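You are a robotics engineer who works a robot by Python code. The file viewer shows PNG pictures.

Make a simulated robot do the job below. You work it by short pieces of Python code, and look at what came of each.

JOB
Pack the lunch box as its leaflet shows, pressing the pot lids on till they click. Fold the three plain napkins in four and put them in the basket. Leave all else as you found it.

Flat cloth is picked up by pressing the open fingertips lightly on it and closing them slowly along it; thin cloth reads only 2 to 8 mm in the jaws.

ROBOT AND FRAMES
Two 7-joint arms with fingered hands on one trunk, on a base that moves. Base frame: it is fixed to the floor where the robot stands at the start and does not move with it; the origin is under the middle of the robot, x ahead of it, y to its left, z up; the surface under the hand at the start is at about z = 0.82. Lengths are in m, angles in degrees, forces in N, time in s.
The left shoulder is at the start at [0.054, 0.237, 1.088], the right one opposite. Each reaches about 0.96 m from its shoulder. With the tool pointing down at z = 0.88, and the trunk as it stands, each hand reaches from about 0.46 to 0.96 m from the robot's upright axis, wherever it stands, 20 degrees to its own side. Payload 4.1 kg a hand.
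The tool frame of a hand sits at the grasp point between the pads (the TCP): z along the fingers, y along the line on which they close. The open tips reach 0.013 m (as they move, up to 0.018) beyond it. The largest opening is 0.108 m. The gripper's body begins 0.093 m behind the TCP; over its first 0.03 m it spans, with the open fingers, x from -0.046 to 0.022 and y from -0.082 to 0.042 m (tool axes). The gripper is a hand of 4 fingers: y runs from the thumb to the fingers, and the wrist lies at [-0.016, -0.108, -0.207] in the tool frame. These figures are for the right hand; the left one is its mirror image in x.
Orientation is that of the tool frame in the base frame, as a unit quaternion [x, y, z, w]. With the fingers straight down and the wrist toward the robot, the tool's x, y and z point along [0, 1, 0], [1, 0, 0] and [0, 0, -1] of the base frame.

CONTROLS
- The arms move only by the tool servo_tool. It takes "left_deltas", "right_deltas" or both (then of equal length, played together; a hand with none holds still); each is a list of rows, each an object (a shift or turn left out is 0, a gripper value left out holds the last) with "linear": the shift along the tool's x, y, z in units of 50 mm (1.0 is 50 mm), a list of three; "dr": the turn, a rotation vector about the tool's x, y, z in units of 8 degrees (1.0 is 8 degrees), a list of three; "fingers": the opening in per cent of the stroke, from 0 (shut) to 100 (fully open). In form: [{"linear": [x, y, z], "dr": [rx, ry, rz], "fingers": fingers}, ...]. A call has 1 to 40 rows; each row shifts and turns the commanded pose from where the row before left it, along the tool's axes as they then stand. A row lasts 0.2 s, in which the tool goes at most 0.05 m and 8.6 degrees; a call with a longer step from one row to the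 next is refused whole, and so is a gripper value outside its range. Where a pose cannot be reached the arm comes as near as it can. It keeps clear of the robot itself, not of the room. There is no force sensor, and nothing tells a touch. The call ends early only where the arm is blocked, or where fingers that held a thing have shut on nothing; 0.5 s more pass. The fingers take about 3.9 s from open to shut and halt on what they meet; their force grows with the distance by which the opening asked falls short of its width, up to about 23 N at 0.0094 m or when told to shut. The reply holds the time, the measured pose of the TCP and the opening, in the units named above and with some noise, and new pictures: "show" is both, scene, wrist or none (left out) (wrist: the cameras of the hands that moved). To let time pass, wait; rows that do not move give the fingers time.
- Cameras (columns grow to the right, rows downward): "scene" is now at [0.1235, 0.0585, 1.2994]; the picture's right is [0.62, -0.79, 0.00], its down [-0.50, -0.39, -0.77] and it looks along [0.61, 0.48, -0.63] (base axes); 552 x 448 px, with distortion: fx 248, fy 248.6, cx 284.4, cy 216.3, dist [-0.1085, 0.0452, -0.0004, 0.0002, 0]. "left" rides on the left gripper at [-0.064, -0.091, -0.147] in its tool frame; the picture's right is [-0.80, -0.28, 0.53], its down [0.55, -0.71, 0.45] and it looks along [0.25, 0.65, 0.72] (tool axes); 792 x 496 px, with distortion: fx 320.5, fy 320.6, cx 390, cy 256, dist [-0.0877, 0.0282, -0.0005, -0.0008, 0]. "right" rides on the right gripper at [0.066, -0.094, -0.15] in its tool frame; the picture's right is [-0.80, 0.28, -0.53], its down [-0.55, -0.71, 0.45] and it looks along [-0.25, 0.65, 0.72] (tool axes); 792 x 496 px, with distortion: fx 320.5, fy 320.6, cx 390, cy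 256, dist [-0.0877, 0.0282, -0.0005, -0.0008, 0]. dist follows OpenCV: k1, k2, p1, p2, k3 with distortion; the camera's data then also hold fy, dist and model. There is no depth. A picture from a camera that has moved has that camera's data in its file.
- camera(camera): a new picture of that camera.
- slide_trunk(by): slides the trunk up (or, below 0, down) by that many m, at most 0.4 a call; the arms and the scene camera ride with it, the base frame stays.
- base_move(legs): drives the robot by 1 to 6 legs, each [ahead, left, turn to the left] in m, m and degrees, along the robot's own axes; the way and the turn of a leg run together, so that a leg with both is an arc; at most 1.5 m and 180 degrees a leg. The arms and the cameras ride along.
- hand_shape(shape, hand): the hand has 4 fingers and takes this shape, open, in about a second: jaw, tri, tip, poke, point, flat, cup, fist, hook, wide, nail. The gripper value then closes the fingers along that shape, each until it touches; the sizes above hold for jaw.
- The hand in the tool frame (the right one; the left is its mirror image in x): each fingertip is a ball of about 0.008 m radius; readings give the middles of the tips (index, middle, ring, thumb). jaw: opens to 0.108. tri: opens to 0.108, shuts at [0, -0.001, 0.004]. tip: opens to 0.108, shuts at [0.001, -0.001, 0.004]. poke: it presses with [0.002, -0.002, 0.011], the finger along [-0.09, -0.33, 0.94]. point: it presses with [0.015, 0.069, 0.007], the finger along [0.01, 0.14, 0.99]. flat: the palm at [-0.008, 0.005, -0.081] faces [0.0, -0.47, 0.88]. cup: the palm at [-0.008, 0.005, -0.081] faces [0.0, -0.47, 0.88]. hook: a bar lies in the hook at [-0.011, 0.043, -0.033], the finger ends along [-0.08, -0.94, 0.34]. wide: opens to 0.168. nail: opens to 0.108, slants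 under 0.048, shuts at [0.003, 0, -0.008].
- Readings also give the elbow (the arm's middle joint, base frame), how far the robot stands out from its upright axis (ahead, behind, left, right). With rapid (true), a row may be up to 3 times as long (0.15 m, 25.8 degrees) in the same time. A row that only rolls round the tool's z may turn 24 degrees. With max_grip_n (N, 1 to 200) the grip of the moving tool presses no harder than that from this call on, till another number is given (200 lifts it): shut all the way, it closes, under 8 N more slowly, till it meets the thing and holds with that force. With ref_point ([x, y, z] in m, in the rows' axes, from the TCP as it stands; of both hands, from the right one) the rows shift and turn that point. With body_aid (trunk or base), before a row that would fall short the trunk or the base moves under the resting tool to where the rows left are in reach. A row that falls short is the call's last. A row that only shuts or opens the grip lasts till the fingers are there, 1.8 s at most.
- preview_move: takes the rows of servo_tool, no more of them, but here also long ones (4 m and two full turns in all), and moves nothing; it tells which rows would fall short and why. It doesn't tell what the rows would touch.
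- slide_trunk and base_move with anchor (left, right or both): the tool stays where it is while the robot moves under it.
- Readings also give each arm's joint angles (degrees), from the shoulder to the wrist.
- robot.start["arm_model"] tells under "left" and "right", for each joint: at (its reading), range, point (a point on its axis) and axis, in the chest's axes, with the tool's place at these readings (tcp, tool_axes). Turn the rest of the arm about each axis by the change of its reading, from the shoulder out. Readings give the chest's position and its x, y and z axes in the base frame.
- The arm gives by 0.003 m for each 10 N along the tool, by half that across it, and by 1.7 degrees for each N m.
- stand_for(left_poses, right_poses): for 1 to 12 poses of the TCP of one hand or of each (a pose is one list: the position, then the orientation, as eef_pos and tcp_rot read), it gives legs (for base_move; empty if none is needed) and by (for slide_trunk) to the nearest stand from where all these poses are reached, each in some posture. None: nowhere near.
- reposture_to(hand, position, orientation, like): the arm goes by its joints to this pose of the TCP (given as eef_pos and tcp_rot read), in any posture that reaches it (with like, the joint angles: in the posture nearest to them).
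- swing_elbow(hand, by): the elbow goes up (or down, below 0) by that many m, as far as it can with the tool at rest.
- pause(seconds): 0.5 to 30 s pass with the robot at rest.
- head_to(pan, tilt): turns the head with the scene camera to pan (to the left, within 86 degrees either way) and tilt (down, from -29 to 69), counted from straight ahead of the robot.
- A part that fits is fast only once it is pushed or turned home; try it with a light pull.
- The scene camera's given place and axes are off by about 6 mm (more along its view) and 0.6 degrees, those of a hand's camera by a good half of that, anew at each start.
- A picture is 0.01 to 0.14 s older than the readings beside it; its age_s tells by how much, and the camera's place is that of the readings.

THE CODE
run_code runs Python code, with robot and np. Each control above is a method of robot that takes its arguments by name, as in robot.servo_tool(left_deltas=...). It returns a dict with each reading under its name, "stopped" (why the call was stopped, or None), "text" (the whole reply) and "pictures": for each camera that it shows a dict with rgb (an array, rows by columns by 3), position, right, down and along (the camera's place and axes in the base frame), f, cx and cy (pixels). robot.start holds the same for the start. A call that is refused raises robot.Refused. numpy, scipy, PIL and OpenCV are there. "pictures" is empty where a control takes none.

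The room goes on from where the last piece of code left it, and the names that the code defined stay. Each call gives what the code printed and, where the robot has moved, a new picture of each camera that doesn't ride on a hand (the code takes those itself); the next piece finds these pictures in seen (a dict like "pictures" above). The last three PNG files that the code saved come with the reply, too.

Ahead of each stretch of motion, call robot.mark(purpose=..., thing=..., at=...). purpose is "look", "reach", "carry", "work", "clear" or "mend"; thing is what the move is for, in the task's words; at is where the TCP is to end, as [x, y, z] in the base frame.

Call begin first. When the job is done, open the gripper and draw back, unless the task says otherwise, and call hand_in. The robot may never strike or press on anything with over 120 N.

Request:
begin()

```text
The code runs in /workdir/runs/start0.
time_s: 0.0
left_eef_pos: [0.1944, 0.6382, 0.9729]
left_tcp_rot: [0.708, 0.706, 0.001, 0.001]
left_finger_gap: 0.1076
left_shape: jaw
left_fingertips: [[-0.0087, 0.0605, 0.004], [0.0101, 0.0615, 0.0045], [0.0287, 0.0618, 0.0009], [0.007, -0.0614, 0.0019]]
left_joint angles: [-45.9, 52.5, 84.2, 129.5, 98.0, -94.4, -4.0]
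left_elbow: [-0.155, 0.534, 0.963]
right_eef_pos: [0.5598, 0.0508, 1.0157]
right_tcp_rot: [0.707, 0.707, -0.001, -0.001]
right_finger_gap: 0.1079
right_shape: jaw
right_fingertips: [[0.0087, 0.061, 0.0043], [-0.0101, 0.062, 0.0035], [-0.0278, 0.0629, 0.0002], [-0.0076, -0.0605, 0.0026]]
right_joint angles: [102.6, 36.7, -69.0, 100.0, -108.5, 91.7, -95.8]
right_elbow: [0.451, -0.3, 1.225]
trunk travel left (down, up): [-0.588, 0.352]
robot x, y, heading: [0.0019, 0.0016, 0.0]
stands out: [0.64, 0.29, 0.69, 0.36]
chest position: [0.0022, 0.0023, 1.0815]
chest axes: [[1.0, 0.0, -0.002], [0.0, 1.0, -0.0021], [0.002, 0.0021, 1.0]]
head pan, tilt: [38.2, 39.1]
at 0 s; pictures: scene
```

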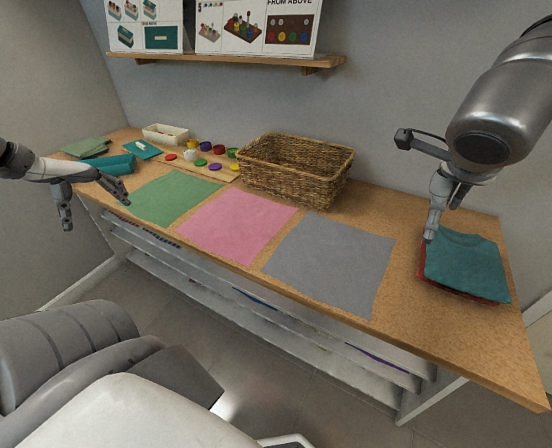

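```python
import numpy as np, cv2
from PIL import Image
print(robot.start.keys())
for k,v in robot.start.items():
    if k not in('pictures','text'): print(k, v)
for c in ['scene','left','right']:
    r=robot.camera(camera=c)
    p=r['pictures'][c]
    print(c,{k:v for k,v in p.items() if k!='rgb'})
    Image.fromarray(p['rgb']).resize((p['rgb'].shape[1]*2,p['rgb'].shape[0]*2),Image.LANCZOS).save(f'{c}0.png')
print([m for m in dir(robot) if not m.startswith('_')])
```

```text
dict_keys(['stopped', 'text', 'time_s', 'left_eef_pos', 'left_tcp_rot', 'left_finger_gap', 'left_shape', 'left_fingertips', 'left_joint angles', 'left_elbow', 'right_eef_pos', 'right_tcp_rot', 'right_finger_gap', 'right_shape', 'right_fingertips', 'right_joint angles', 'right_elbow', 'trunk travel left (down, up)', 'robot x, y, heading', 'stands out', 'chest position', 'chest axes', 'head pan, tilt', 'pictures', 'arm_model'])
stopped None
time_s 0.0
left_eef_pos [0.1944, 0.6382, 0.9729]
left_tcp_rot [0.708, 0.706, 0.001, 0.001]
left_finger_gap 0.1076
left_shape jaw
left_fingertips [[-0.0087, 0.0605, 0.004], [0.0101, 0.0615, 0.0045], [0.0287, 0.0618, 0.0009], [0.007, -0.0614, 0.0019]]
left_joint angles [-45.9, 52.5, 84.2, 129.5, 98.0, -94.4, -4.0]
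left_elbow [-0.155, 0.534, 0.963]
right_eef_pos [0.5598, 0.0508, 1.0157]
right_tcp_rot [0.707, 0.707, -0.001, -0.001]
right_finger_gap 0.1079
right_shape jaw
right_fingertips [[0.0087, 0.061, 0.0043], [-0.0101, 0.062, 0.0035], [-0.0278, 0.0629, 0.0002], [-0.0076, -0.0605, 0.0026]]
right_joint angles [102.6, 36.7, -69.0, 100.0, -108.5, 91.7, -95.8]
right_elbow [0.451, -0.3, 1.225]
trunk travel left (down, up) [-0.588, 0.352]
robot x, y, heading [0.0019, 0.0016, 0.0]
stands out [0.64, 0.29, 0.69, 0.36]
chest position [0.0022, 0.0023, 1.0815]
chest axes [[1.0, 0.0, -0.002], [0.0, 1.0, -0.0021], [0.002, 0.0021, 1.0]]
head pan, tilt [38.2, 39.1]
arm_model {'left': {'at': [-45.87, 52.5, 84.16, 129.51, 98.01, -94.44, -4.01], 'range': [[-66.0, 170.0], [-23.0, 147.0], [-147.0, 147.0], [2.0, 144.0], [-164.0, 164.0], [-115.0, 115.0], [-172.0, 172.0]], 'point': [[0.0678, 0.1634, 0.0008], [0.0522, 0.235, 0.0072], [-0.015, 0.3178, -0.0355], [-0.1566, 0.5324, -0.1176], [-0.0825, 0.5703, -0.0453], [0.0812, 0.6498, 0.1015], [0.1145, 0.6499, 0.0577]], 'axis': [[0.0006, -0.9547, -0.2975], [0.6977, 0.2135, -0.6838], [0.5849, -0.7209, 0.3716], [0.652, 0.1454, -0.7442], [-0.7443, -0.0642, -0.6647], [0.0521, -0.9979, 0.038], [-0.6061, -0.0014, 0.7954]], 'slides': [False, False, False, False, False, False, False], 'tcp': [0.1905, 0.6341, -0.105], 'tool_axes': [[0.0035, 1.0, 0.0044], [1.0, -0.0035, 0.0054], [0.0054, 0.0044, -1.0]]}, 'right': {'at': [102.61, 36.71, -68.96, 100.0, -108.54, 91.71, -95.82], 'range': [[-66.0, 170.0], [-23.0, 147.0], [-147.0, 147.0], [2.0, 144.0], [-164.0, 164.0], [-115.0, 115.0], [-172.0, 172.0]], 'point': [[0.0678, -0.1679, 0.0001], [0.089, -0.2337, 0.0253], [0.1945, -0.2635, 0.0594], [0.448, -0.3025, 0.1434], [0.4844, -0.2003, 0.1628], [0.4468, 0.0296, 0.1435], [0.48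, 0.0298, 0.0997]], 'axis': [[-0.0006, -0.956, 0.2935], [0.2203, -0.2864, -0.9324], [0.9191, -0.2591, 0.2967], [-0.3229, -0.0639, 0.9443], [0.0627, 0.9941, 0.0887], [-0.7927, 0.1036, -0.6007], [0.6042, 0.003, -0.7968]], 'slides': [False, False, False, False, False, False, False], 'tcp': [0.5556, 0.0466, -0.063], 'tool_axes': [[-0.0001, 1.0, 0.0037], [1.0, 0.0001, 0.003], [0.003, 0.0037, -1.0]]}}
scene {'position': array([0.1235, 0.0585, 1.2994]), 'right': array([ 6.188e-01, -7.856e-01,  4.000e-04]), 'down': array([-0.4966, -0.3915, -0.7747]), 'along': array([ 0.6087,  0.4792, -0.6324]), 'f': 248.0, 'cx': 284.4, 'cy': 216.3, 'fy': 248.6, 'dist': array([-0.1085,  0.0452, -0.0004,  0.0002,  0.    ]), 'model': 'radial', 'age_s': 0.138}
left {'position': array([0.1034, 0.5737, 1.1201]), 'right': array([-0.2849, -0.7978, -0.5314]), 'down': array([-0.7038,  0.5505, -0.4491]), 'along': array([ 0.6508,  0.246 , -0.7182]), 'f': 320.5, 'cx': 390.0, 'cy': 256.0, 'fy': 320.6, 'dist': array([-0.0877,  0.0282, -0.0005, -0.0008,  0.    ]), 'model': 'radial', 'age_s': 0.115}
right {'position': array([0.4655, 0.1165, 1.1658]), 'right': array([ 0.2846, -0.7963,  0.5338]), 'down': array([-0.706 , -0.5507, -0.4453]), 'along': array([ 0.6486, -0.25  , -0.7189]), 'f': 320.5, 'cx': 390.0, 'cy': 256.0, 'fy': 320.6, 'dist': array([-0.0877,  0.0282, -0.0005, -0.0008,  0.    ]), 'model': 'radial', 'age_s': 0.127}
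['Refused', 'start']
at 0 s; pictures: scene0.png, left0.png, right0.png
```

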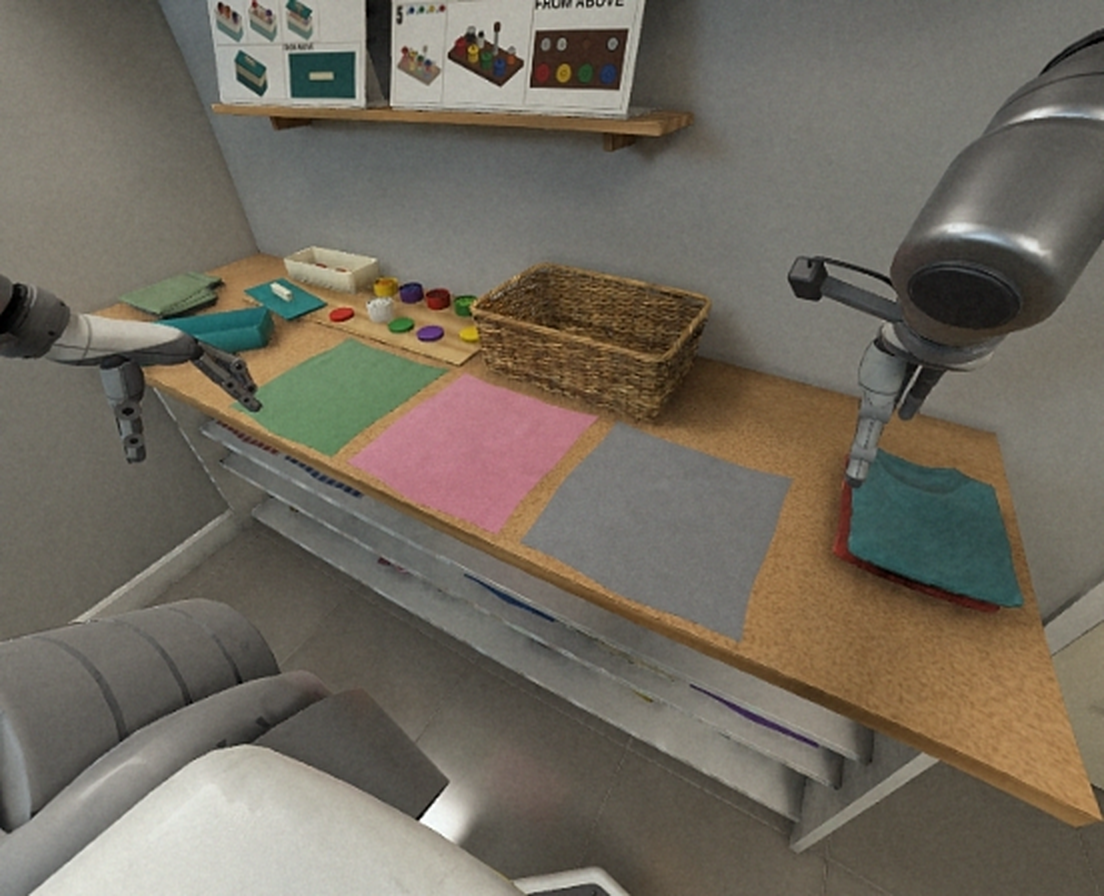

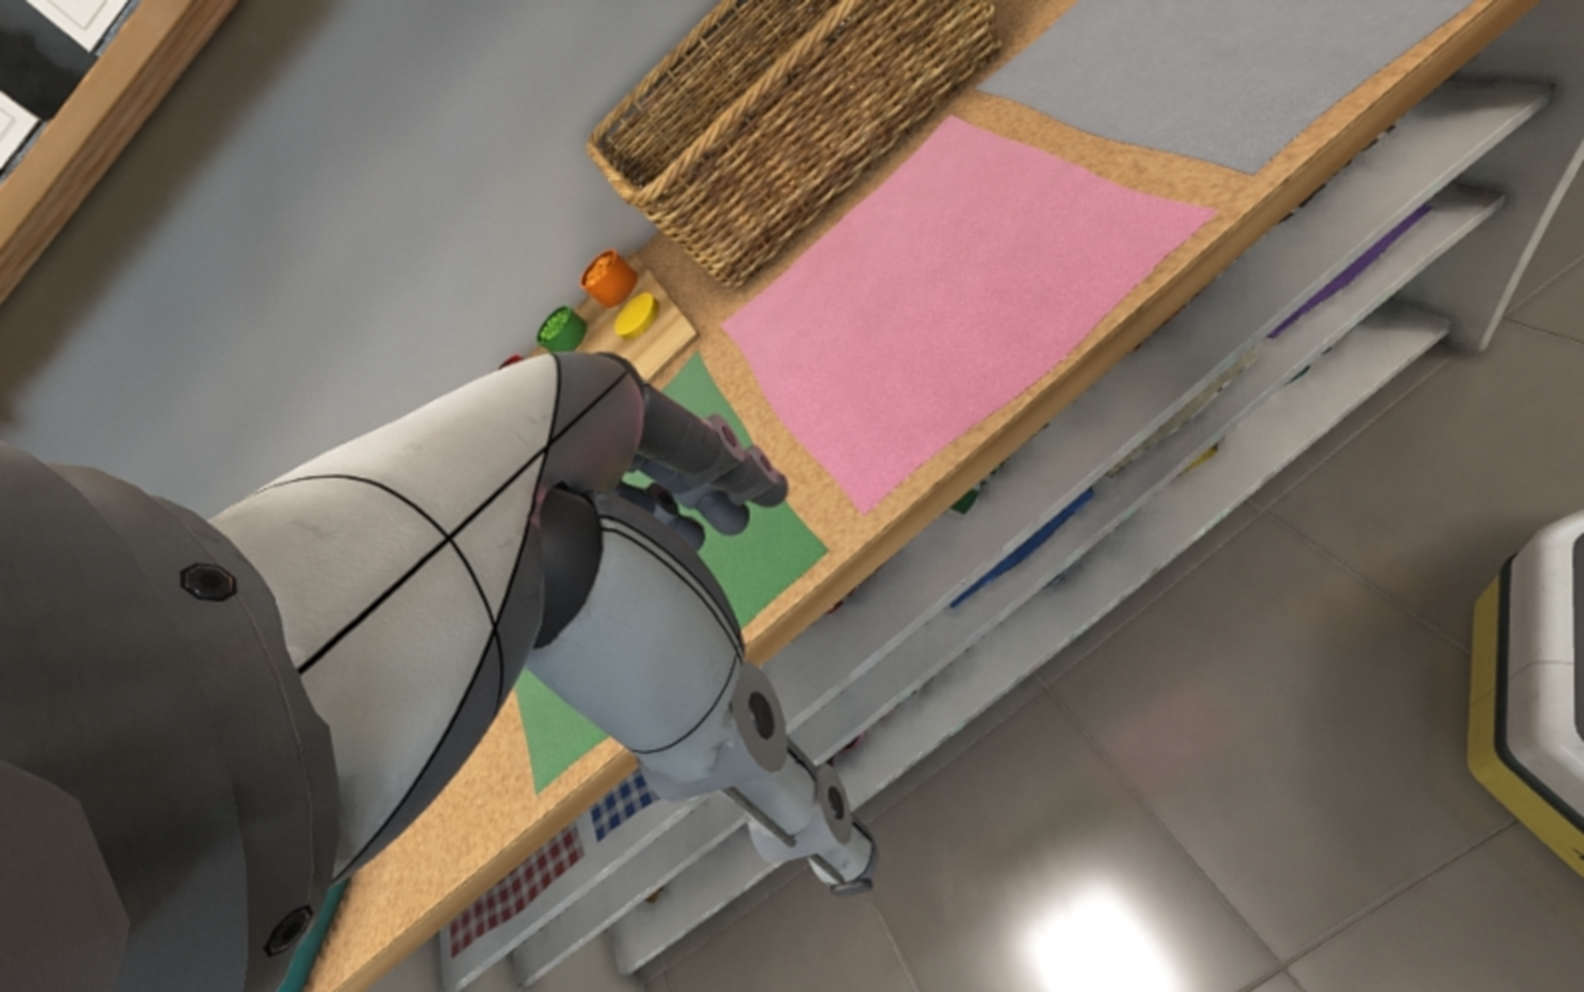

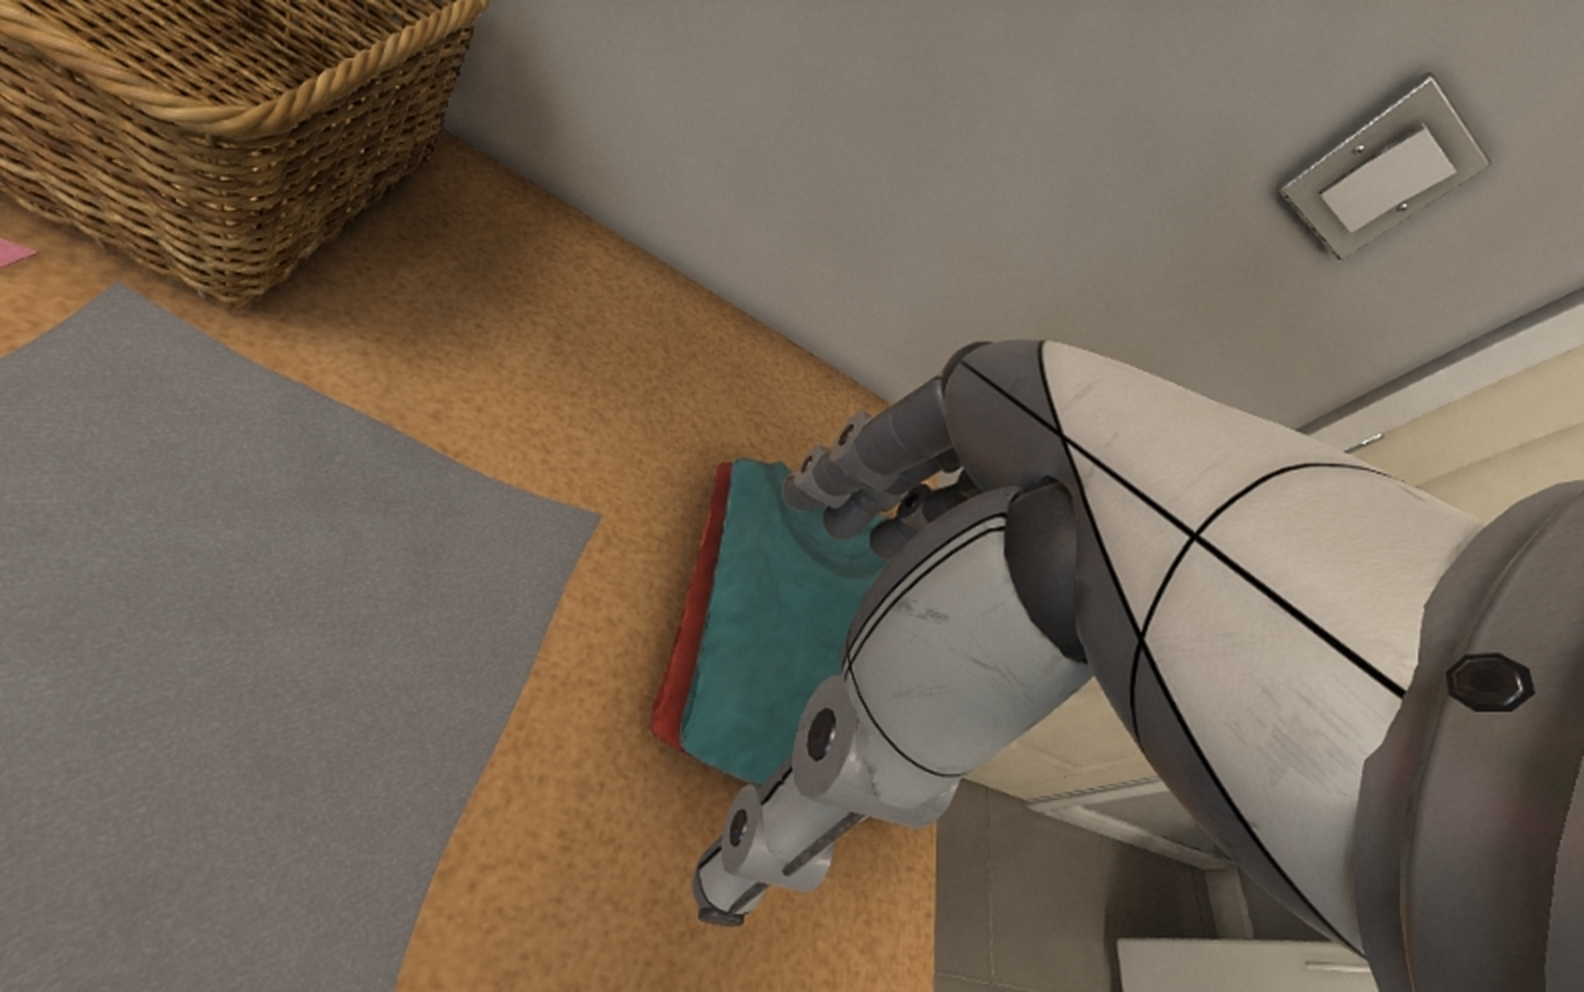

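```python
from scipy.spatial.transform import Rotation as Rot
def K_of(p): return np.array([[p['f'],0,p['cx']],[0,p.get('fy',p['f']),p['cy']],[0,0,1.]])
def R_of(p):
    M=np.array([p['right'],p['down'],p['along']],float).T
    u,s,vt=np.linalg.svd(M); return u@vt
def ray(p,u,v):
    xy=cv2.undistortPointsIter(np.array([[[u,v]]],float),K_of(p),np.array(p['dist'],float),None,None,(3,100,1e-9))[0,0]
    d=R_of(p)@np.array([xy[0],xy[1],1.]); return d/np.linalg.norm(d)
def onz(p,u,v,z=0.82):
    d=ray(p,u,v); o=np.array(p['position']); return o+d*(z-o[2])/d[2]
def onx(p,u,v,x):
    d=ray(p,u,v); o=np.array(p['position']); return o+d*(x-o[0])/d[0]
def proj(p,P):
    P=np.atleast_2d(np.array(P,float)); Q=(P-np.array(p['position']))@R_of(p)
    uv,_=cv2.projectPoints(Q,np.zeros(3),np.zeros(3),K_of(p),np.array(p['dist'],float)); return uv[:,0,:]
def tri(obs):
    A=np.zeros((3,3));b=np.zeros(3)
    for p,u,v in obs:
        d=ray(p,u,v);M=np.eye(3)-np.outer(d,d);A+=M;b+=M@np.array(p['position'])
    X=np.linalg.solve(A,b)
    return X,[np.round(proj(p,X)[0]-[u,v],1) for p,u,v in obs]
def crop(p,u0,v0,u1,v1,s,name,grid=True):
    im=Image.fromarray(p['rgb'][v0:v1,u0:u1]).resize(((u1-u0)*s,(v1-v0)*s),Image.BICUBIC)
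    a=np.array(im)
    if grid:
        st=10 if (u1-u0)<160 else (20 if (u1-u0)<320 else 50)
        for u in range((u0//st+1)*st,u1,st):
            x=int((u-u0+.5)*s); cv2.line(a,(x,0),(x,8),(255,255,0),1); cv2.putText(a,str(u),(x-12,20),0,0.4,(255,255,0),1)
        for v in range((v0//st+1)*st,v1,st):
            y=int((v-v0+.5)*s); cv2.line(a,(0,y),(8,y),(255,255,0),1); cv2.putText(a,str(v),(10,y+4),0,0.4,(255,255,0),1)
    Image.fromarray(a).save(name)
def ortho(p,x0,x1,y0,y1,z,res,name=None,grid=0.05,img=None):
    # picture: up = +x, left = +y
    xs=np.arange(x1,x0,-res); ys=np.arange(y1,y0,-res)
    X,Y=np.meshgrid(xs,ys,indexing='ij')
    P=np.stack([X.ravel(),Y.ravel(),np.full(X.size,z)],1)
    Q=(P-np.array(p['position']))@R_of(p)
    x=Q[:,0]/Q[:,2];y=Q[:,1]/Q[:,2];k1,k2,p1,p2,k3=p['dist'];r2=x*x+y*y
    f=1+k1*r2+k2*r2*r2
    xd=x*f+2*p1*x*y+p2*(r2+2*x*x); yd=y*f+p1*(r2+2*y*y)+2*p2*x*y
    u=xd*p['f']+p['cx'];v=yd*p['fy']+p['cy']
    u[Q[:,2]<=0.01]=-1
    a=cv2.remap(p['rgb'] if img is None else img,u.reshape(X.shape).astype('f4'),v.reshape(X.shape).astype('f4'),cv2.INTER_CUBIC)
    raw=a.copy()
    if grid:
        ov=a.copy()
        for gx in np.arange(np.ceil(x0/grid)*grid,x1,grid):
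            r=int(round((x1-gx)/res)); cv2.line(ov,(0,r),(a.shape[1],r),(255,255,255),1)
        for gy in np.arange(np.ceil(y0/grid)*grid,y1,grid):
            c=int(round((y1-gy)/res)); cv2.line(ov,(c,0),(c,a.shape[0]),(255,255,255),1)
        a=cv2.addWeighted(a,0.75,ov,0.25,0)
        for gx in np.arange(np.ceil(x0/grid)*grid,x1,grid):
            r=int(round((x1-gx)/res)); cv2.putText(a,f'{gx:.2f}',(2,r-2),0,0.4,(255,255,0),1)
        for gy in np.arange(np.ceil(y0/grid)*grid,y1,grid):
            c=int(round((y1-gy)/res)); cv2.putText(a,f'{gy:.2f}',(c+2,12),0,0.4,(255,255,0),1)
    if name: Image.fromarray(a).save(name)
    return raw
def cam(c): return robot.camera(camera=c)['pictures'][c]
S0=cam('scene');L0=cam('left');R0=cam('right')
ortho(S0,0.2,1.0,-0.2,1.9,0.82,0.0014,'o.png',0.1)
crop(S0,40,100,260,220,6,'c.png')
crop(S0,90,0,340,80,6,'d.png')
print(tri([(S0,299,208),(L0,476,58),(R0,18,126)]))
print(tri([(S0,307,211),(L0,489,45),(R0,60,141)]))
print(tri([(S0,396,239),(R0,300,257)]))
```

```text
(array([0.64004007, 0.40351145, 0.82044208]), [array([0.7, 1.8]), array([-2.1, -1.2]), array([-4.4, -2.3])])
(array([0.64684979, 0.37438547, 0.82036769]), [array([1.6, 1.3]), array([-2.5, -0.6]), array([-6.3, -0.8])])
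(array([0.67529163, 0.10897719, 0.8413721 ]), [array([1. , 0.1]), array([-2.2, -0.6])])
at 0 s; pictures: o.png, c.png, d.png
```

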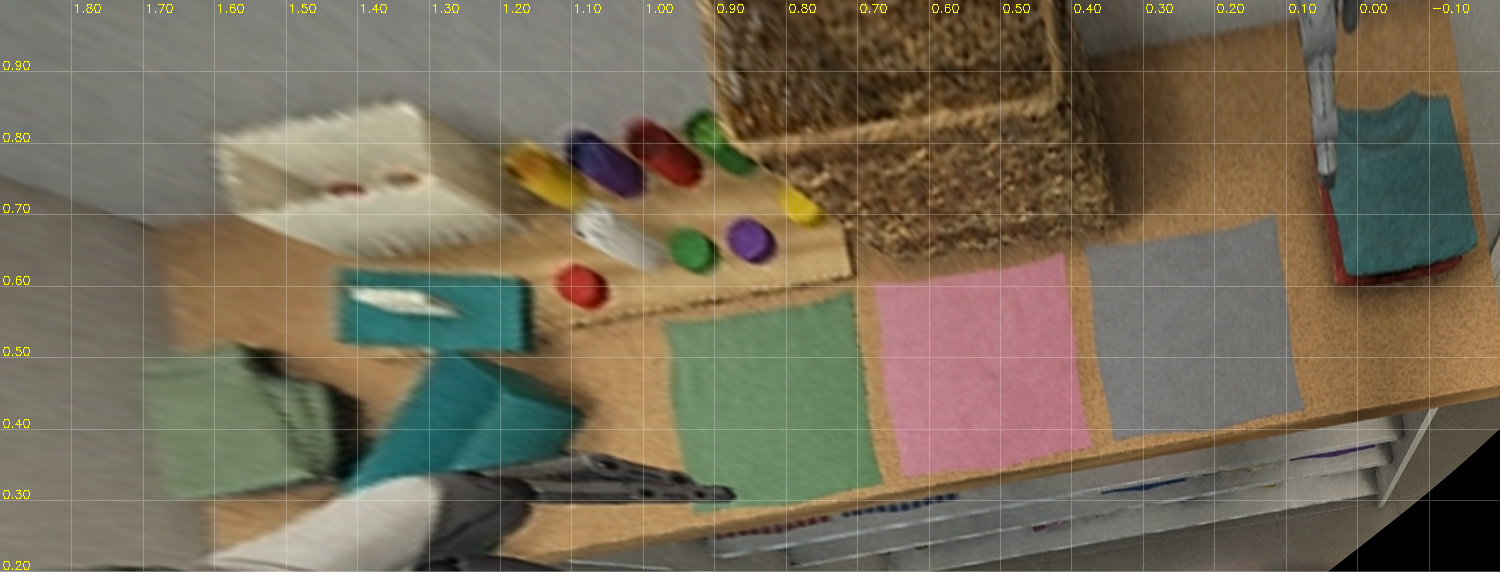

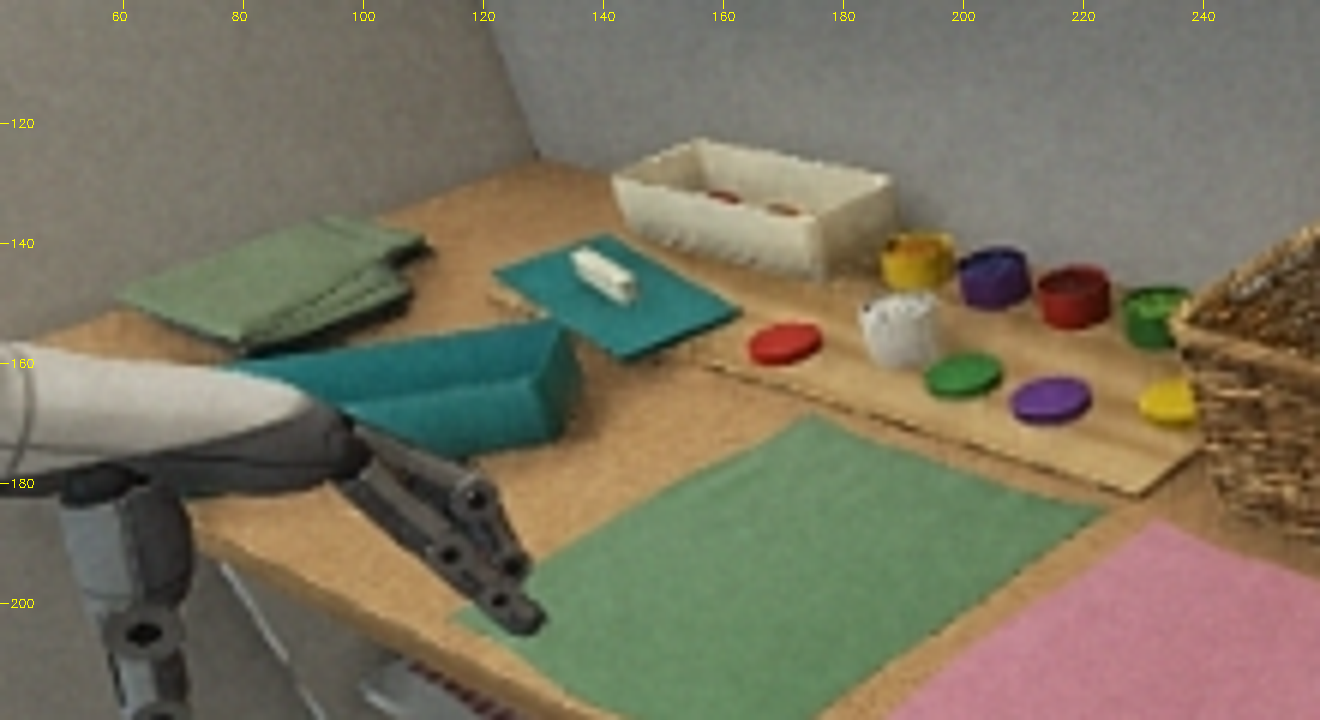

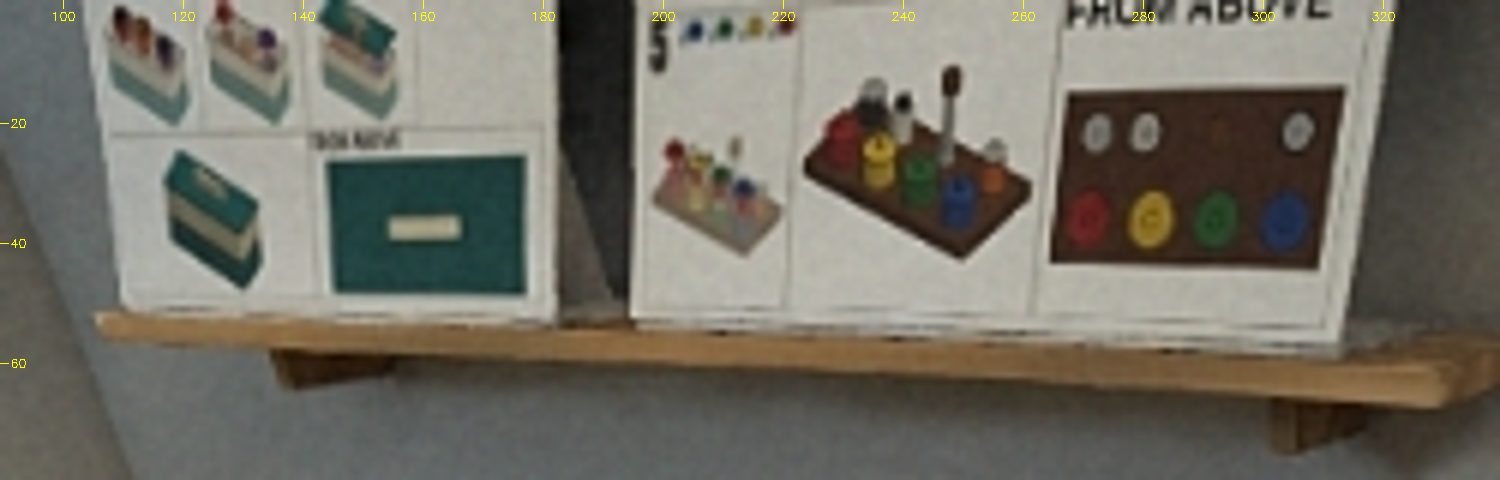

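```python
robot.mark(purpose='look',thing='lunch box leaflet',at=[0.56,0.05,1.016])
r=robot.head_to(pan=62,tilt=10)
S1=r['pictures']['scene']
print(r['text'])
Image.fromarray(S1['rgb']).resize((1104,896),Image.LANCZOS).save('s.png')
```

```text
time_s: 1.3
left_eef_pos: [0.1943, 0.6382, 0.9726]
left_tcp_rot: [0.708, 0.706, 0.0, 0.0]
left_finger_gap: 0.1076
left_shape: jaw
left_fingertips: [[-0.0087, 0.0605, 0.004], [0.0101, 0.0615, 0.0045], [0.0287, 0.0618, 0.0009], [0.007, -0.0614, 0.0019]]
left_joint angles: [-45.9, 52.5, 84.1, 129.5, 98.0, -94.5, -4.0]
left_elbow: [-0.155, 0.534, 0.963]
right_eef_pos: [0.5598, 0.051, 1.016]
right_tcp_rot: [0.707, 0.707, -0.001, 0.0]
right_finger_gap: 0.1079
right_shape: jaw
right_fingertips: [[0.0087, 0.061, 0.0043], [-0.0101, 0.062, 0.0035], [-0.0278, 0.0629, 0.0002], [-0.0076, -0.0605, 0.0026]]
right_joint angles: [102.7, 36.7, -69.0, 99.9, -108.5, 91.8, -95.9]
right_elbow: [0.451, -0.3, 1.225]
trunk travel left (down, up): [-0.588, 0.352]
robot x, y, heading: [0.0019, 0.0016, 0.0]
stands out: [0.64, 0.29, 0.69, 0.35]
chest position: [0.0022, 0.0023, 1.0815]
chest axes: [[1.0, 0.0, -0.002], [0.0, 1.0, -0.0021], [0.002, 0.0021, 1.0]]
head pan, tilt: [62.0, 9.9]
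at 1 s; pictures: scene, s.png
```

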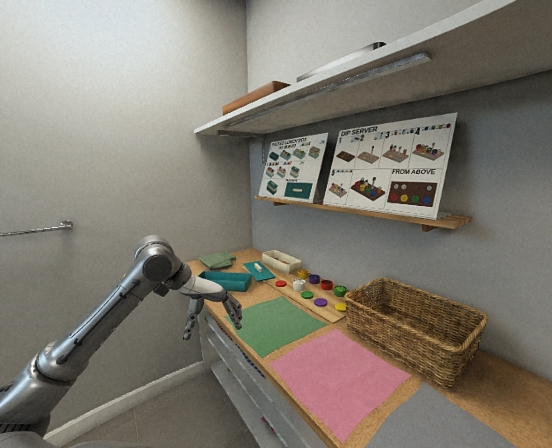

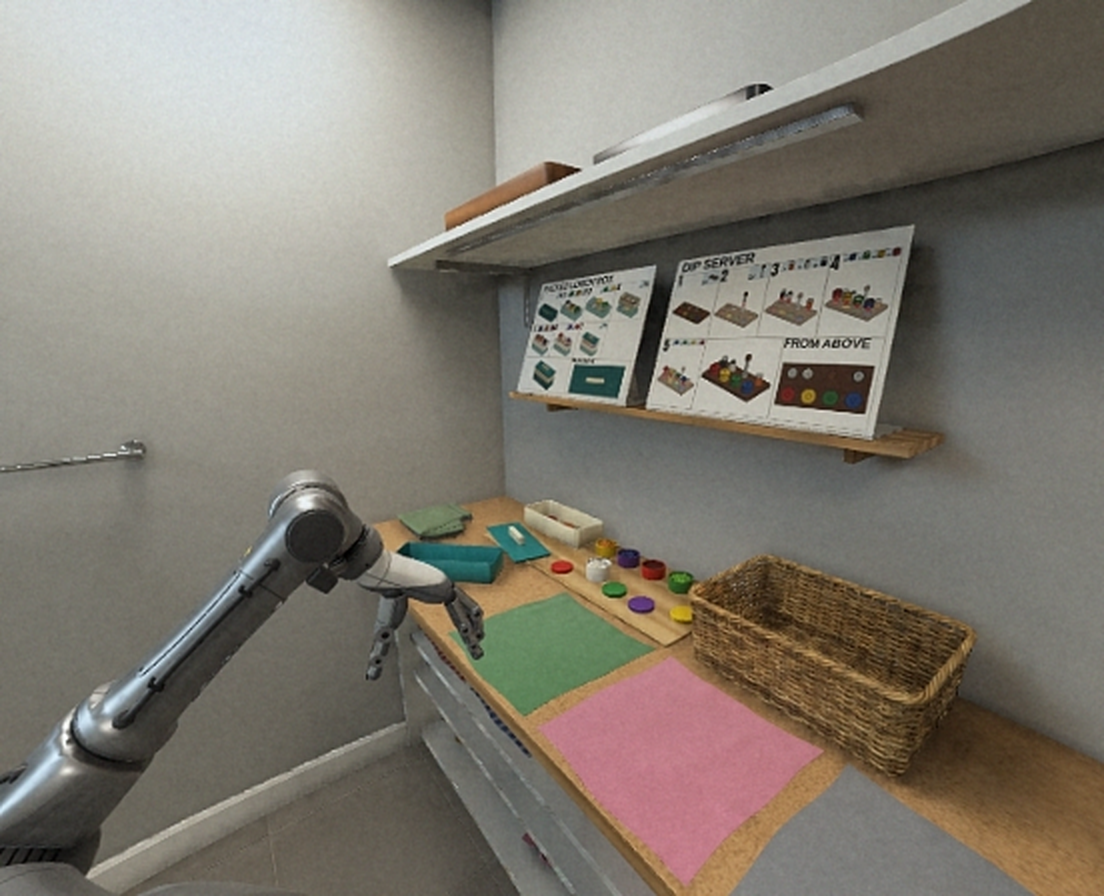

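```python
def avg(c,n=8):
    ps=[cam(c) for _ in range(n)]
    p=dict(ps[-1]); p['rgb']=np.mean([q['rgb'].astype(float) for q in ps],0).round().astype('uint8'); return p
S1=avg('scene')
crop(S1,250,125,340,210,12,'c.png')
for n,(u,v) in dict(backcorner=(252,248),frontleft=(186,262)).items(): print(n,onz(S1,u,v))
for n,(u,v) in dict(base1=(45,440),base2=(202,371)).items(): print(n,onz(S1,u,v,0))
print('edge',[onz(S0,u,v).round(3) for u,v in [(80,186),(160,229),(250,272),(370,329),(549,407)]])
print('back',[onz(S0,u,v).round(3) for u,v in [(129,126),(357,180),(497,217)]])
print(tri([(S0,106,53),(S1,255,197)]),tri([(S0,346,58),(S1,471,218)]))
```

```text
backcorner [0.68957259 1.68924455 0.82      ]
frontleft [0.23092503 1.60452528 0.82      ]
base1 [-0.52130928  1.55720619  0.        ]
base2 [0.26541086 1.62746525 0.        ]
edge [array([0.242, 1.153, 0.82 ]), array([0.311, 0.673, 0.82 ]), array([0.367, 0.356, 0.82 ]), array([0.411, 0.066, 0.82 ]), array([ 0.468, -0.213,  0.82 ])]
back [array([0.679, 1.686, 0.82 ]), array([0.924, 0.34 , 0.82 ]), array([ 1.008, -0.121,  0.82 ])]
(array([0.56002343, 1.28245978, 1.22112764]), [array([ 0.5, -0.7]), array([-0.5,  0.4])]) (array([0.90442227, 0.43633951, 1.21886359]), [array([ 0.9, -0.9]), array([-1.1,  0.7])])
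at 1 s; pictures: c.png
```

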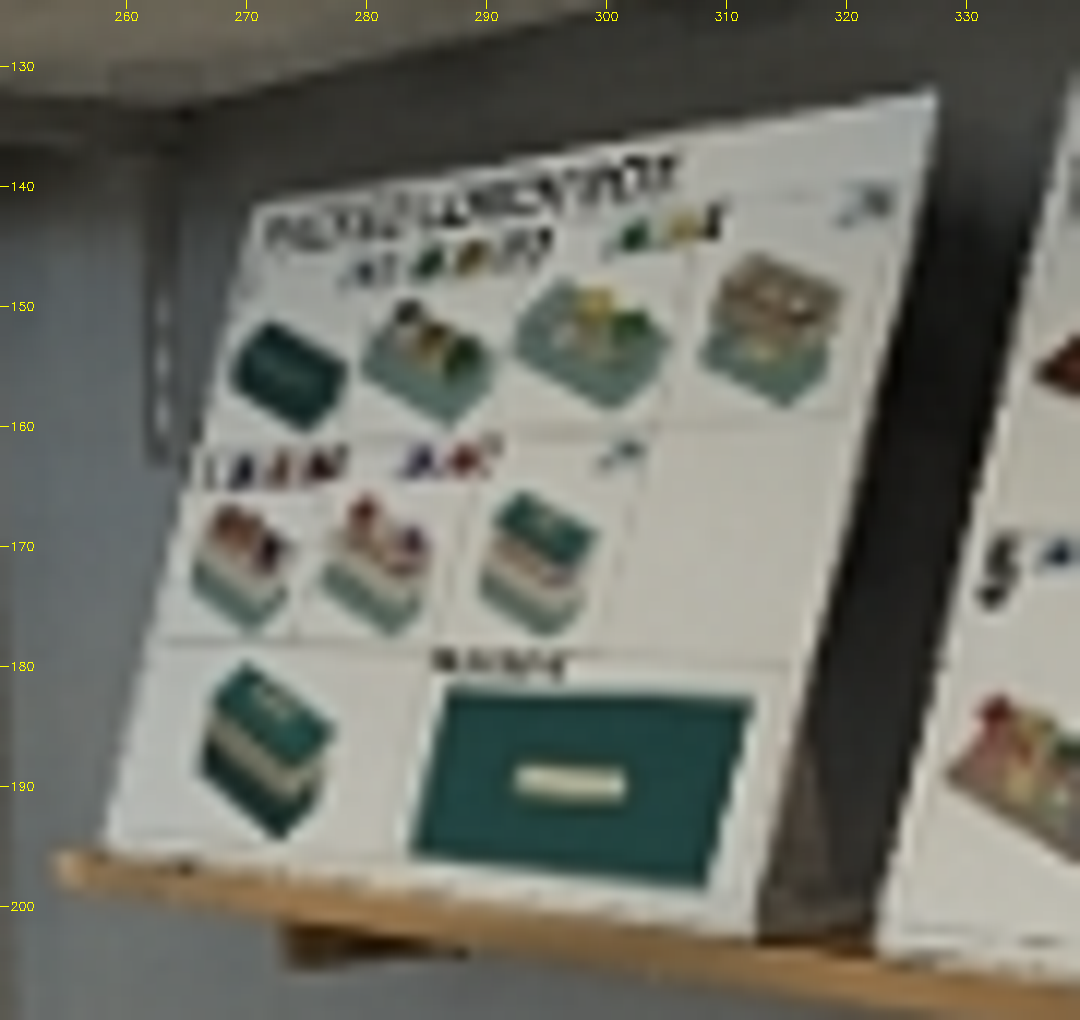

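```python
TH=np.radians(9.3)
RT=Rot.from_euler('z',TH).as_matrix()
def T2B(u,v,z): return RT@np.array([u,v,z],float)
def B2T(P): return RT.T@np.array(P,float)
def onv(p,a,b,v):
    d=RT.T@ray(p,a,b); o=B2T(p['position']); return o+d*(v-o[1])/d[1]
def onu(p,a,b,u):
    d=RT.T@ray(p,a,b); o=B2T(p['position']); return o+d*(u-o[0])/d[0]
print('rail',onv(S1,68,226,1.54),onv(S1,2,234,1.48))
print('shelf L',onv(S1,194,132,1.54),onv(S1,250,135,1.54))
for u in(0.8,0.84,0.88): print('leaflet shelf',u,onu(S1,255,197,u),onu(S1,455,224,u))
print(onu(S1,471,218,0.97))
DOWN=Rot.from_matrix(np.array([[0,1,0],[1,0,0],[0,0,-1.]]).T)
def ori(yaw=0,pitch=0,roll=0):
    # yaw about base z (deg, from base x); pitch>0: fingers point forward; roll about the heading axis
    return Rot.from_euler('z',yaw,degrees=True)*Rot.from_euler('x',roll,degrees=True)*Rot.from_euler('y',-pitch,degrees=True)*DOWN
def pose(P,R): return [float(x) for x in P]+[float(x) for x in R.as_quat()]
Ps=[pose(T2B(0.9,0.64,0.85),ori(9.3)),pose(T2B(0.9,0.97,0.85),ori(9.3)),pose(T2B(0.9,1.14,0.87),ori(9.3)),pose(T2B(0.9,1.14,0.95),ori(9.3)),pose(T2B(0.57,1.15,0.85),ori(28)),pose(T2B(0.57,1.15,1.0),ori(28))]
r=robot.stand_for(left_poses=Ps); print(r)
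r=robot.stand_for(right_poses=Ps); print(r)
```

```text
rail [-0.0474094   1.54        1.11248391] [-0.23897801  1.48        1.11579102]
shelf L [0.5795896  1.54       1.58087769] [0.94813777 1.54       1.59122025]
leaflet shelf 0.8 [0.8        1.23792829 1.21603755] [0.8       0.2745069 1.2259045]
leaflet shelf 0.84 [0.84      1.305706  1.2083326] [0.84       0.28624522 1.21877348]
leaflet shelf 0.88 [0.88       1.37348371 1.20062765] [0.88       0.29798354 1.21164246]
[0.97       0.28367533 1.22040749]
{'stopped': None, 'text': 'legs: [[0.15, 0.6, 0.0]]\nby: 0.0', 'legs': [[0.15, 0.6, 0.0]], 'by': 0.0, 'pictures': {}}
{'stopped': None, 'text': 'legs: [[0.075, 1.125, 0.0]]\nby: 0.0', 'legs': [[0.075, 1.125, 0.0]], 'by': 0.0, 'pictures': {}}
at 1 s; pictures: scene
```

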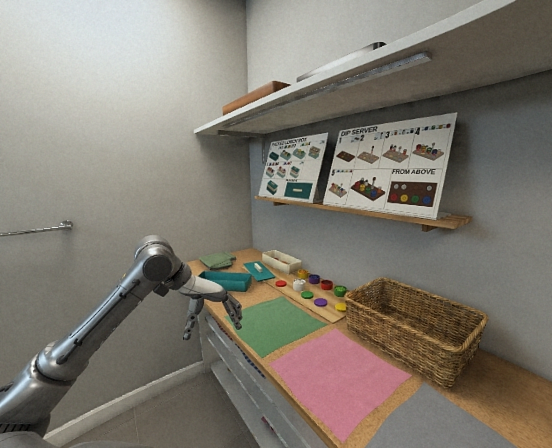

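```python
from scipy.spatial.transform import Slerp
ST={'r':robot.start}
CMD={}
def upd(r):
    if 'left_eef_pos' in r: ST['r']=r
    return r
def meas(h):
    r=ST['r']; return np.array(r[h+'_eef_pos'],float),Rot.from_quat(r[h+'_tcp_rot'])
def sync(h=None):
    for k in ([h] if h else ['left','right']): CMD[k]=meas(k)
sync()
AM=robot.start['arm_model']
def fk(h,q=None,r=None):
    r=r or ST['r']; m=AM[h]; q=r[h+'_joint angles'] if q is None else q
    R=np.eye(3);t=np.zeros(3);pts=[]
    for i in range(7):
        p=np.array(m['point'][i]);a=np.array(m['axis'][i]);a=a/np.linalg.norm(a)
        pts.append(R@p+t)
        Ri=Rot.from_rotvec(a*np.radians(q[i]-m['at'][i])).as_matrix()
        t=t+R@(p-Ri@p);R=R@Ri
    pts.append(R@np.array(m['tcp'])+t)
    C=np.array(r['chest axes']).T;c=np.array(r['chest position'])
    return np.array(pts)@C.T+c, C@R@np.array(m['tool_axes']).T
def path(P0,R0,wps,v=0.04,w=7.0,blend=0.04,ease=True,n=None):
    """wps: list of (P,R) ; returns the poses, one a row, on a path with rounded corners"""
    Ps=[np.array(P0,float)]+[np.array(x[0],float) for x in wps]
    Rs=[R0]
    for x in wps: Rs.append(x[1] if x[1] is not None else Rs[-1])
    vs=[x[2] if len(x)>2 and x[2] else v for x in wps]
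    T=[0]
    for i in range(len(wps)):
        T.append(T[-1]+max(np.linalg.norm(Ps[i+1]-Ps[i])/vs[i],np.degrees((Rs[i].inv()*Rs[i+1]).magnitude())/w,1e-3))
    T=np.array(T); sl=Slerp(T,Rot.concatenate(Rs)); Ps=np.array(Ps)
    def at(t): 
        t=min(max(t,0),T[-1]); return np.array([np.interp(t,T,Ps[:,k]) for k in range(3)]),sl(t)
    N=n or max(1,int(np.ceil(T[-1]+(0.8 if ease and T[-1]>2 else 0)-1e-6)))
    wt=np.ones(N)
    if ease and N>3: wt[0]=0.6;wt[-1]=0.6
    ts=np.cumsum(wt)/wt.sum()*T[-1]
    out=[]
    for t in ts:
        P,R=at(t)
        for i in range(1,len(T)-1):
            L1=np.linalg.norm(Ps[i]-Ps[i-1]);L2=np.linalg.norm(Ps[i+1]-Ps[i])
            if L1<1e-6 or L2<1e-6: continue
            b=min(blend,L1*0.45,L2*0.45); t0=T[i]-(T[i]-T[i-1])*b/L1; t1=T[i]+(T[i+1]-T[i])*b/L2
            if b>0 and t0<t<t1:
                s=(t-t0)/(t1-t0); P=(1-s)**2*at(t0)[0]+2*s*(1-s)*Ps[i]+s*s*at(t1)[0]
        out.append((P,R))
    return out
def torows(P0,R0,poses,f=None):
    rows=[];P,R=P0,R0
    for i,(Q,S) in enumerate(poses):
        row={'linear':[float(x) for x in R.inv().apply(Q-P)/0.05],'dr':[float(x) for x in np.degrees((R.inv()*S).as_rotvec())/8]}
        if f is not None:
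            fi=f[i] if isinstance(f,(list,np.ndarray)) else f
            if fi is not None: row['fingers']=float(fi)
        rows.append(row);P,R=Q,S
    return rows
def pct(gap): return float(np.clip(gap/0.108*100,0,100))
def rep(h,r=None):
    P,R=meas(h);r=ST['r']
    print(h,'t',r['time_s'],'T',B2T(P).round(4),'err mm',((B2T(P)-B2T(CMD[h][0]))*1000).round(1),'rot err',np.degrees((R*CMD[h][1].inv()).as_rotvec()).round(1),'gap',r[h+'_finger_gap'],'q',r[h+'_joint angles'],'elbow',B2T(r[h+'_elbow']).round(2),'stopped',r['stopped'])
def play(h,poses,f=None,preview=False,**kw):
    rows=torows(*CMD[h],poses,f)
    if preview:
        r=robot.preview_move(**{h+'_deltas':rows}); print(r['text']); return r
    r=upd(robot.servo_tool(**{h+'_deltas':rows},**kw)); CMD[h]=poses[-1]; rep(h)
    if r['stopped']: print(r['text']); sync(h)
    return r
def go(h,wps,f=None,preview=False,v=0.04,w=7.0,blend=0.04,n=None,**kw):
    return play(h,path(*CMD[h],wps,v=v,w=w,blend=blend,n=n),f,preview,**kw)
print(fk('left')[0].round(3)); print(fk('right')[0].round(3))
go('right',[([0.48,-0.36,1.02],ori(0))],preview=True)
```

```text
[[ 0.07   0.166  1.082]
 [ 0.054  0.237  1.088]
 [-0.013  0.32   1.045]
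 [-0.155  0.534  0.963]
 [-0.081  0.572  1.035]
 [ 0.083  0.652  1.182]
 [ 0.117  0.652  1.138]
 [ 0.192  0.636  0.975]]
[[ 0.07  -0.166  1.082]
 [ 0.091 -0.231  1.107]
 [ 0.197 -0.261  1.141]
 [ 0.451 -0.3    1.225]
 [ 0.487 -0.198  1.244]
 [ 0.449  0.032  1.224]
 [ 0.482  0.032  1.18 ]
 [ 0.558  0.049  1.017]]
every row is in reach
right fingertips at the last pose, as now bent (base frame): [[0.54, -0.352, 1.017], [0.541, -0.371, 1.017], [0.541, -0.389, 1.021], [0.418, -0.368, 1.019]]
at 1 s; pictures: scene
```

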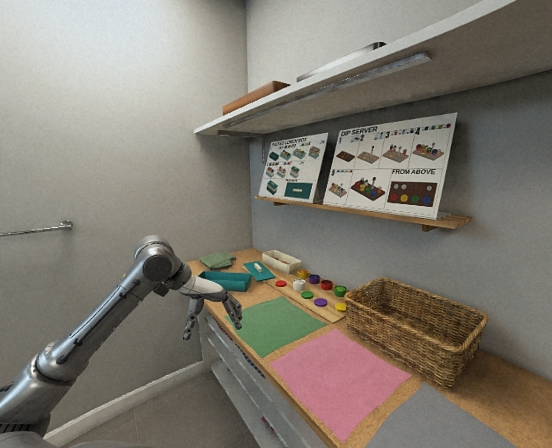

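```python
def leg_to(u,v,hd=9.3):
    x,y,h=ST['r']['robot x, y, heading']; G=T2B(u,v,0); d=np.array([G[0]-x,G[1]-y]); dt=np.radians(hd-h)
    a=np.radians(h)+dt/2; c,s=np.cos(a),np.sin(a); k=1 if abs(dt)<1e-6 else (dt/2)/np.sin(dt/2)
    return [float(k*(c*d[0]+s*d[1])),float(k*(-s*d[0]+c*d[1])),float(hd-h)]
robot.mark(purpose='reach',thing='lunch box',at=[float(x) for x in T2B(0.244,1.418,0.973)])
lg=leg_to(0.05,0.78);print(lg)
r=upd(robot.base_move(legs=[lg])); print(r['text']); sync()
if not r['stopped']:
    robot.mark(purpose='clear',thing='right hand out of the way of the pots',at=[float(x) for x in T2B(0.54,0.42,1.03)])
    go('right',[(T2B(0.54,0.42,1.03),ori(9.3))],v=0.045)
    robot.mark(purpose='look',thing='lunch box leaflet and parts',at=[float(x) for x in T2B(0.54,0.42,1.03)])
    r=upd(robot.head_to(pan=20,tilt=24))
    S2=avg('scene')
    Image.fromarray(S2['rgb']).resize((1380,1120),Image.LANCZOS).save('s.png')
```

```text
[-0.015438595862633667, 0.7809023388534727, 9.3]
time_s: 5.9
left_eef_pos: [0.0156, 1.4348, 0.9736]
left_tcp_rot: [0.651, 0.759, 0.0, 0.0]
left_finger_gap: 0.1076
left_shape: jaw
left_fingertips: [[-0.0087, 0.0605, 0.004], [0.0101, 0.0615, 0.0045], [0.0287, 0.0618, 0.0009], [0.007, -0.0614, 0.0019]]
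left_joint angles: [-45.9, 52.6, 84.2, 129.6, 98.1, -94.5, -3.9]
left_elbow: [-0.313, 1.279, 0.964]
right_eef_pos: [0.4689, 0.9124, 1.016]
right_tcp_rot: [0.649, 0.761, -0.001, -0.001]
right_finger_gap: 0.1079
right_shape: jaw
right_fingertips: [[0.0087, 0.061, 0.0043], [-0.0101, 0.062, 0.0035], [-0.0278, 0.0629, 0.0002], [-0.0076, -0.0605, 0.0026]]
right_joint angles: [102.6, 36.8, -68.9, 100.0, -108.5, 91.7, -95.9]
right_elbow: [0.416, 0.549, 1.225]
trunk travel left (down, up): [-0.588, 0.352]
robot x, y, heading: [-0.0774, 0.7729, 9.2]
stands out: [0.64, 0.29, 0.69, 0.36]
chest position: [-0.0742, 0.7769, 1.0815]
chest axes: [[0.9875, 0.1576, -0.002], [-0.1576, 0.9875, -0.0015], [0.0018, 0.0018, 1.0]]
head pan, tilt: [62.0, 9.9]
right t 9.0 T [0.5388 0.4199 1.0306] err mm [-1.2 -0.1  0.6] rot err [-0.1  0.1 -0.2] gap 0.1079 q [78.4, 104.6, -59.9, 120.9, -90.0, 66.9, -138.9] elbow [0.19 0.18 1.22] stopped None
at 10 s; pictures: scene, s.png
```

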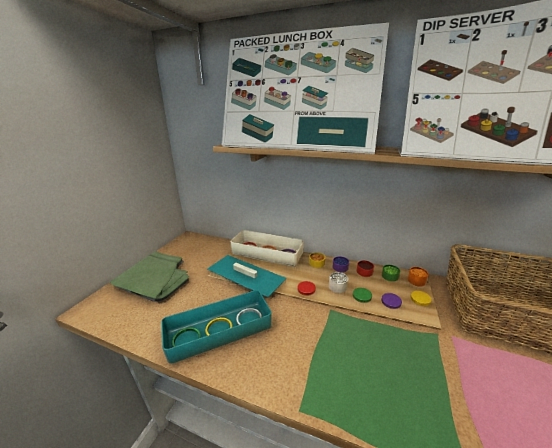

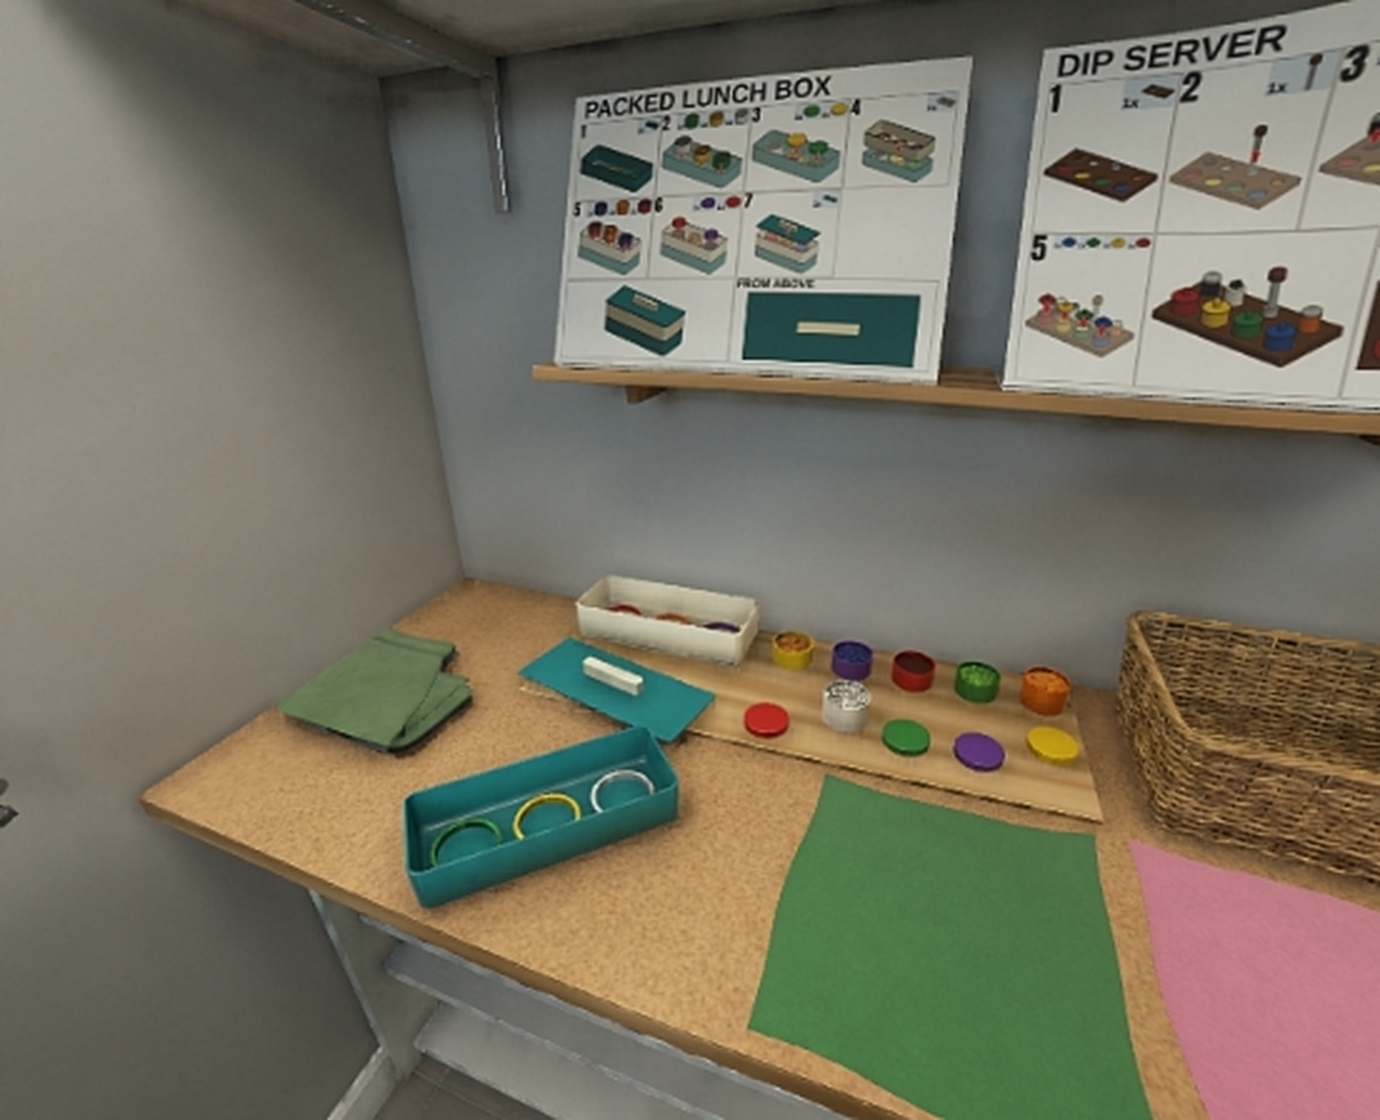

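```python
S2=avg('scene',16)
crop(S2,222,20,392,115,9,'c.png',False)
crop(S2,195,222,315,305,12,'d.png')
crop(S2,150,280,285,370,11,'e.png')
```

```text
at 10 s; pictures: c.png, d.png, e.png
```

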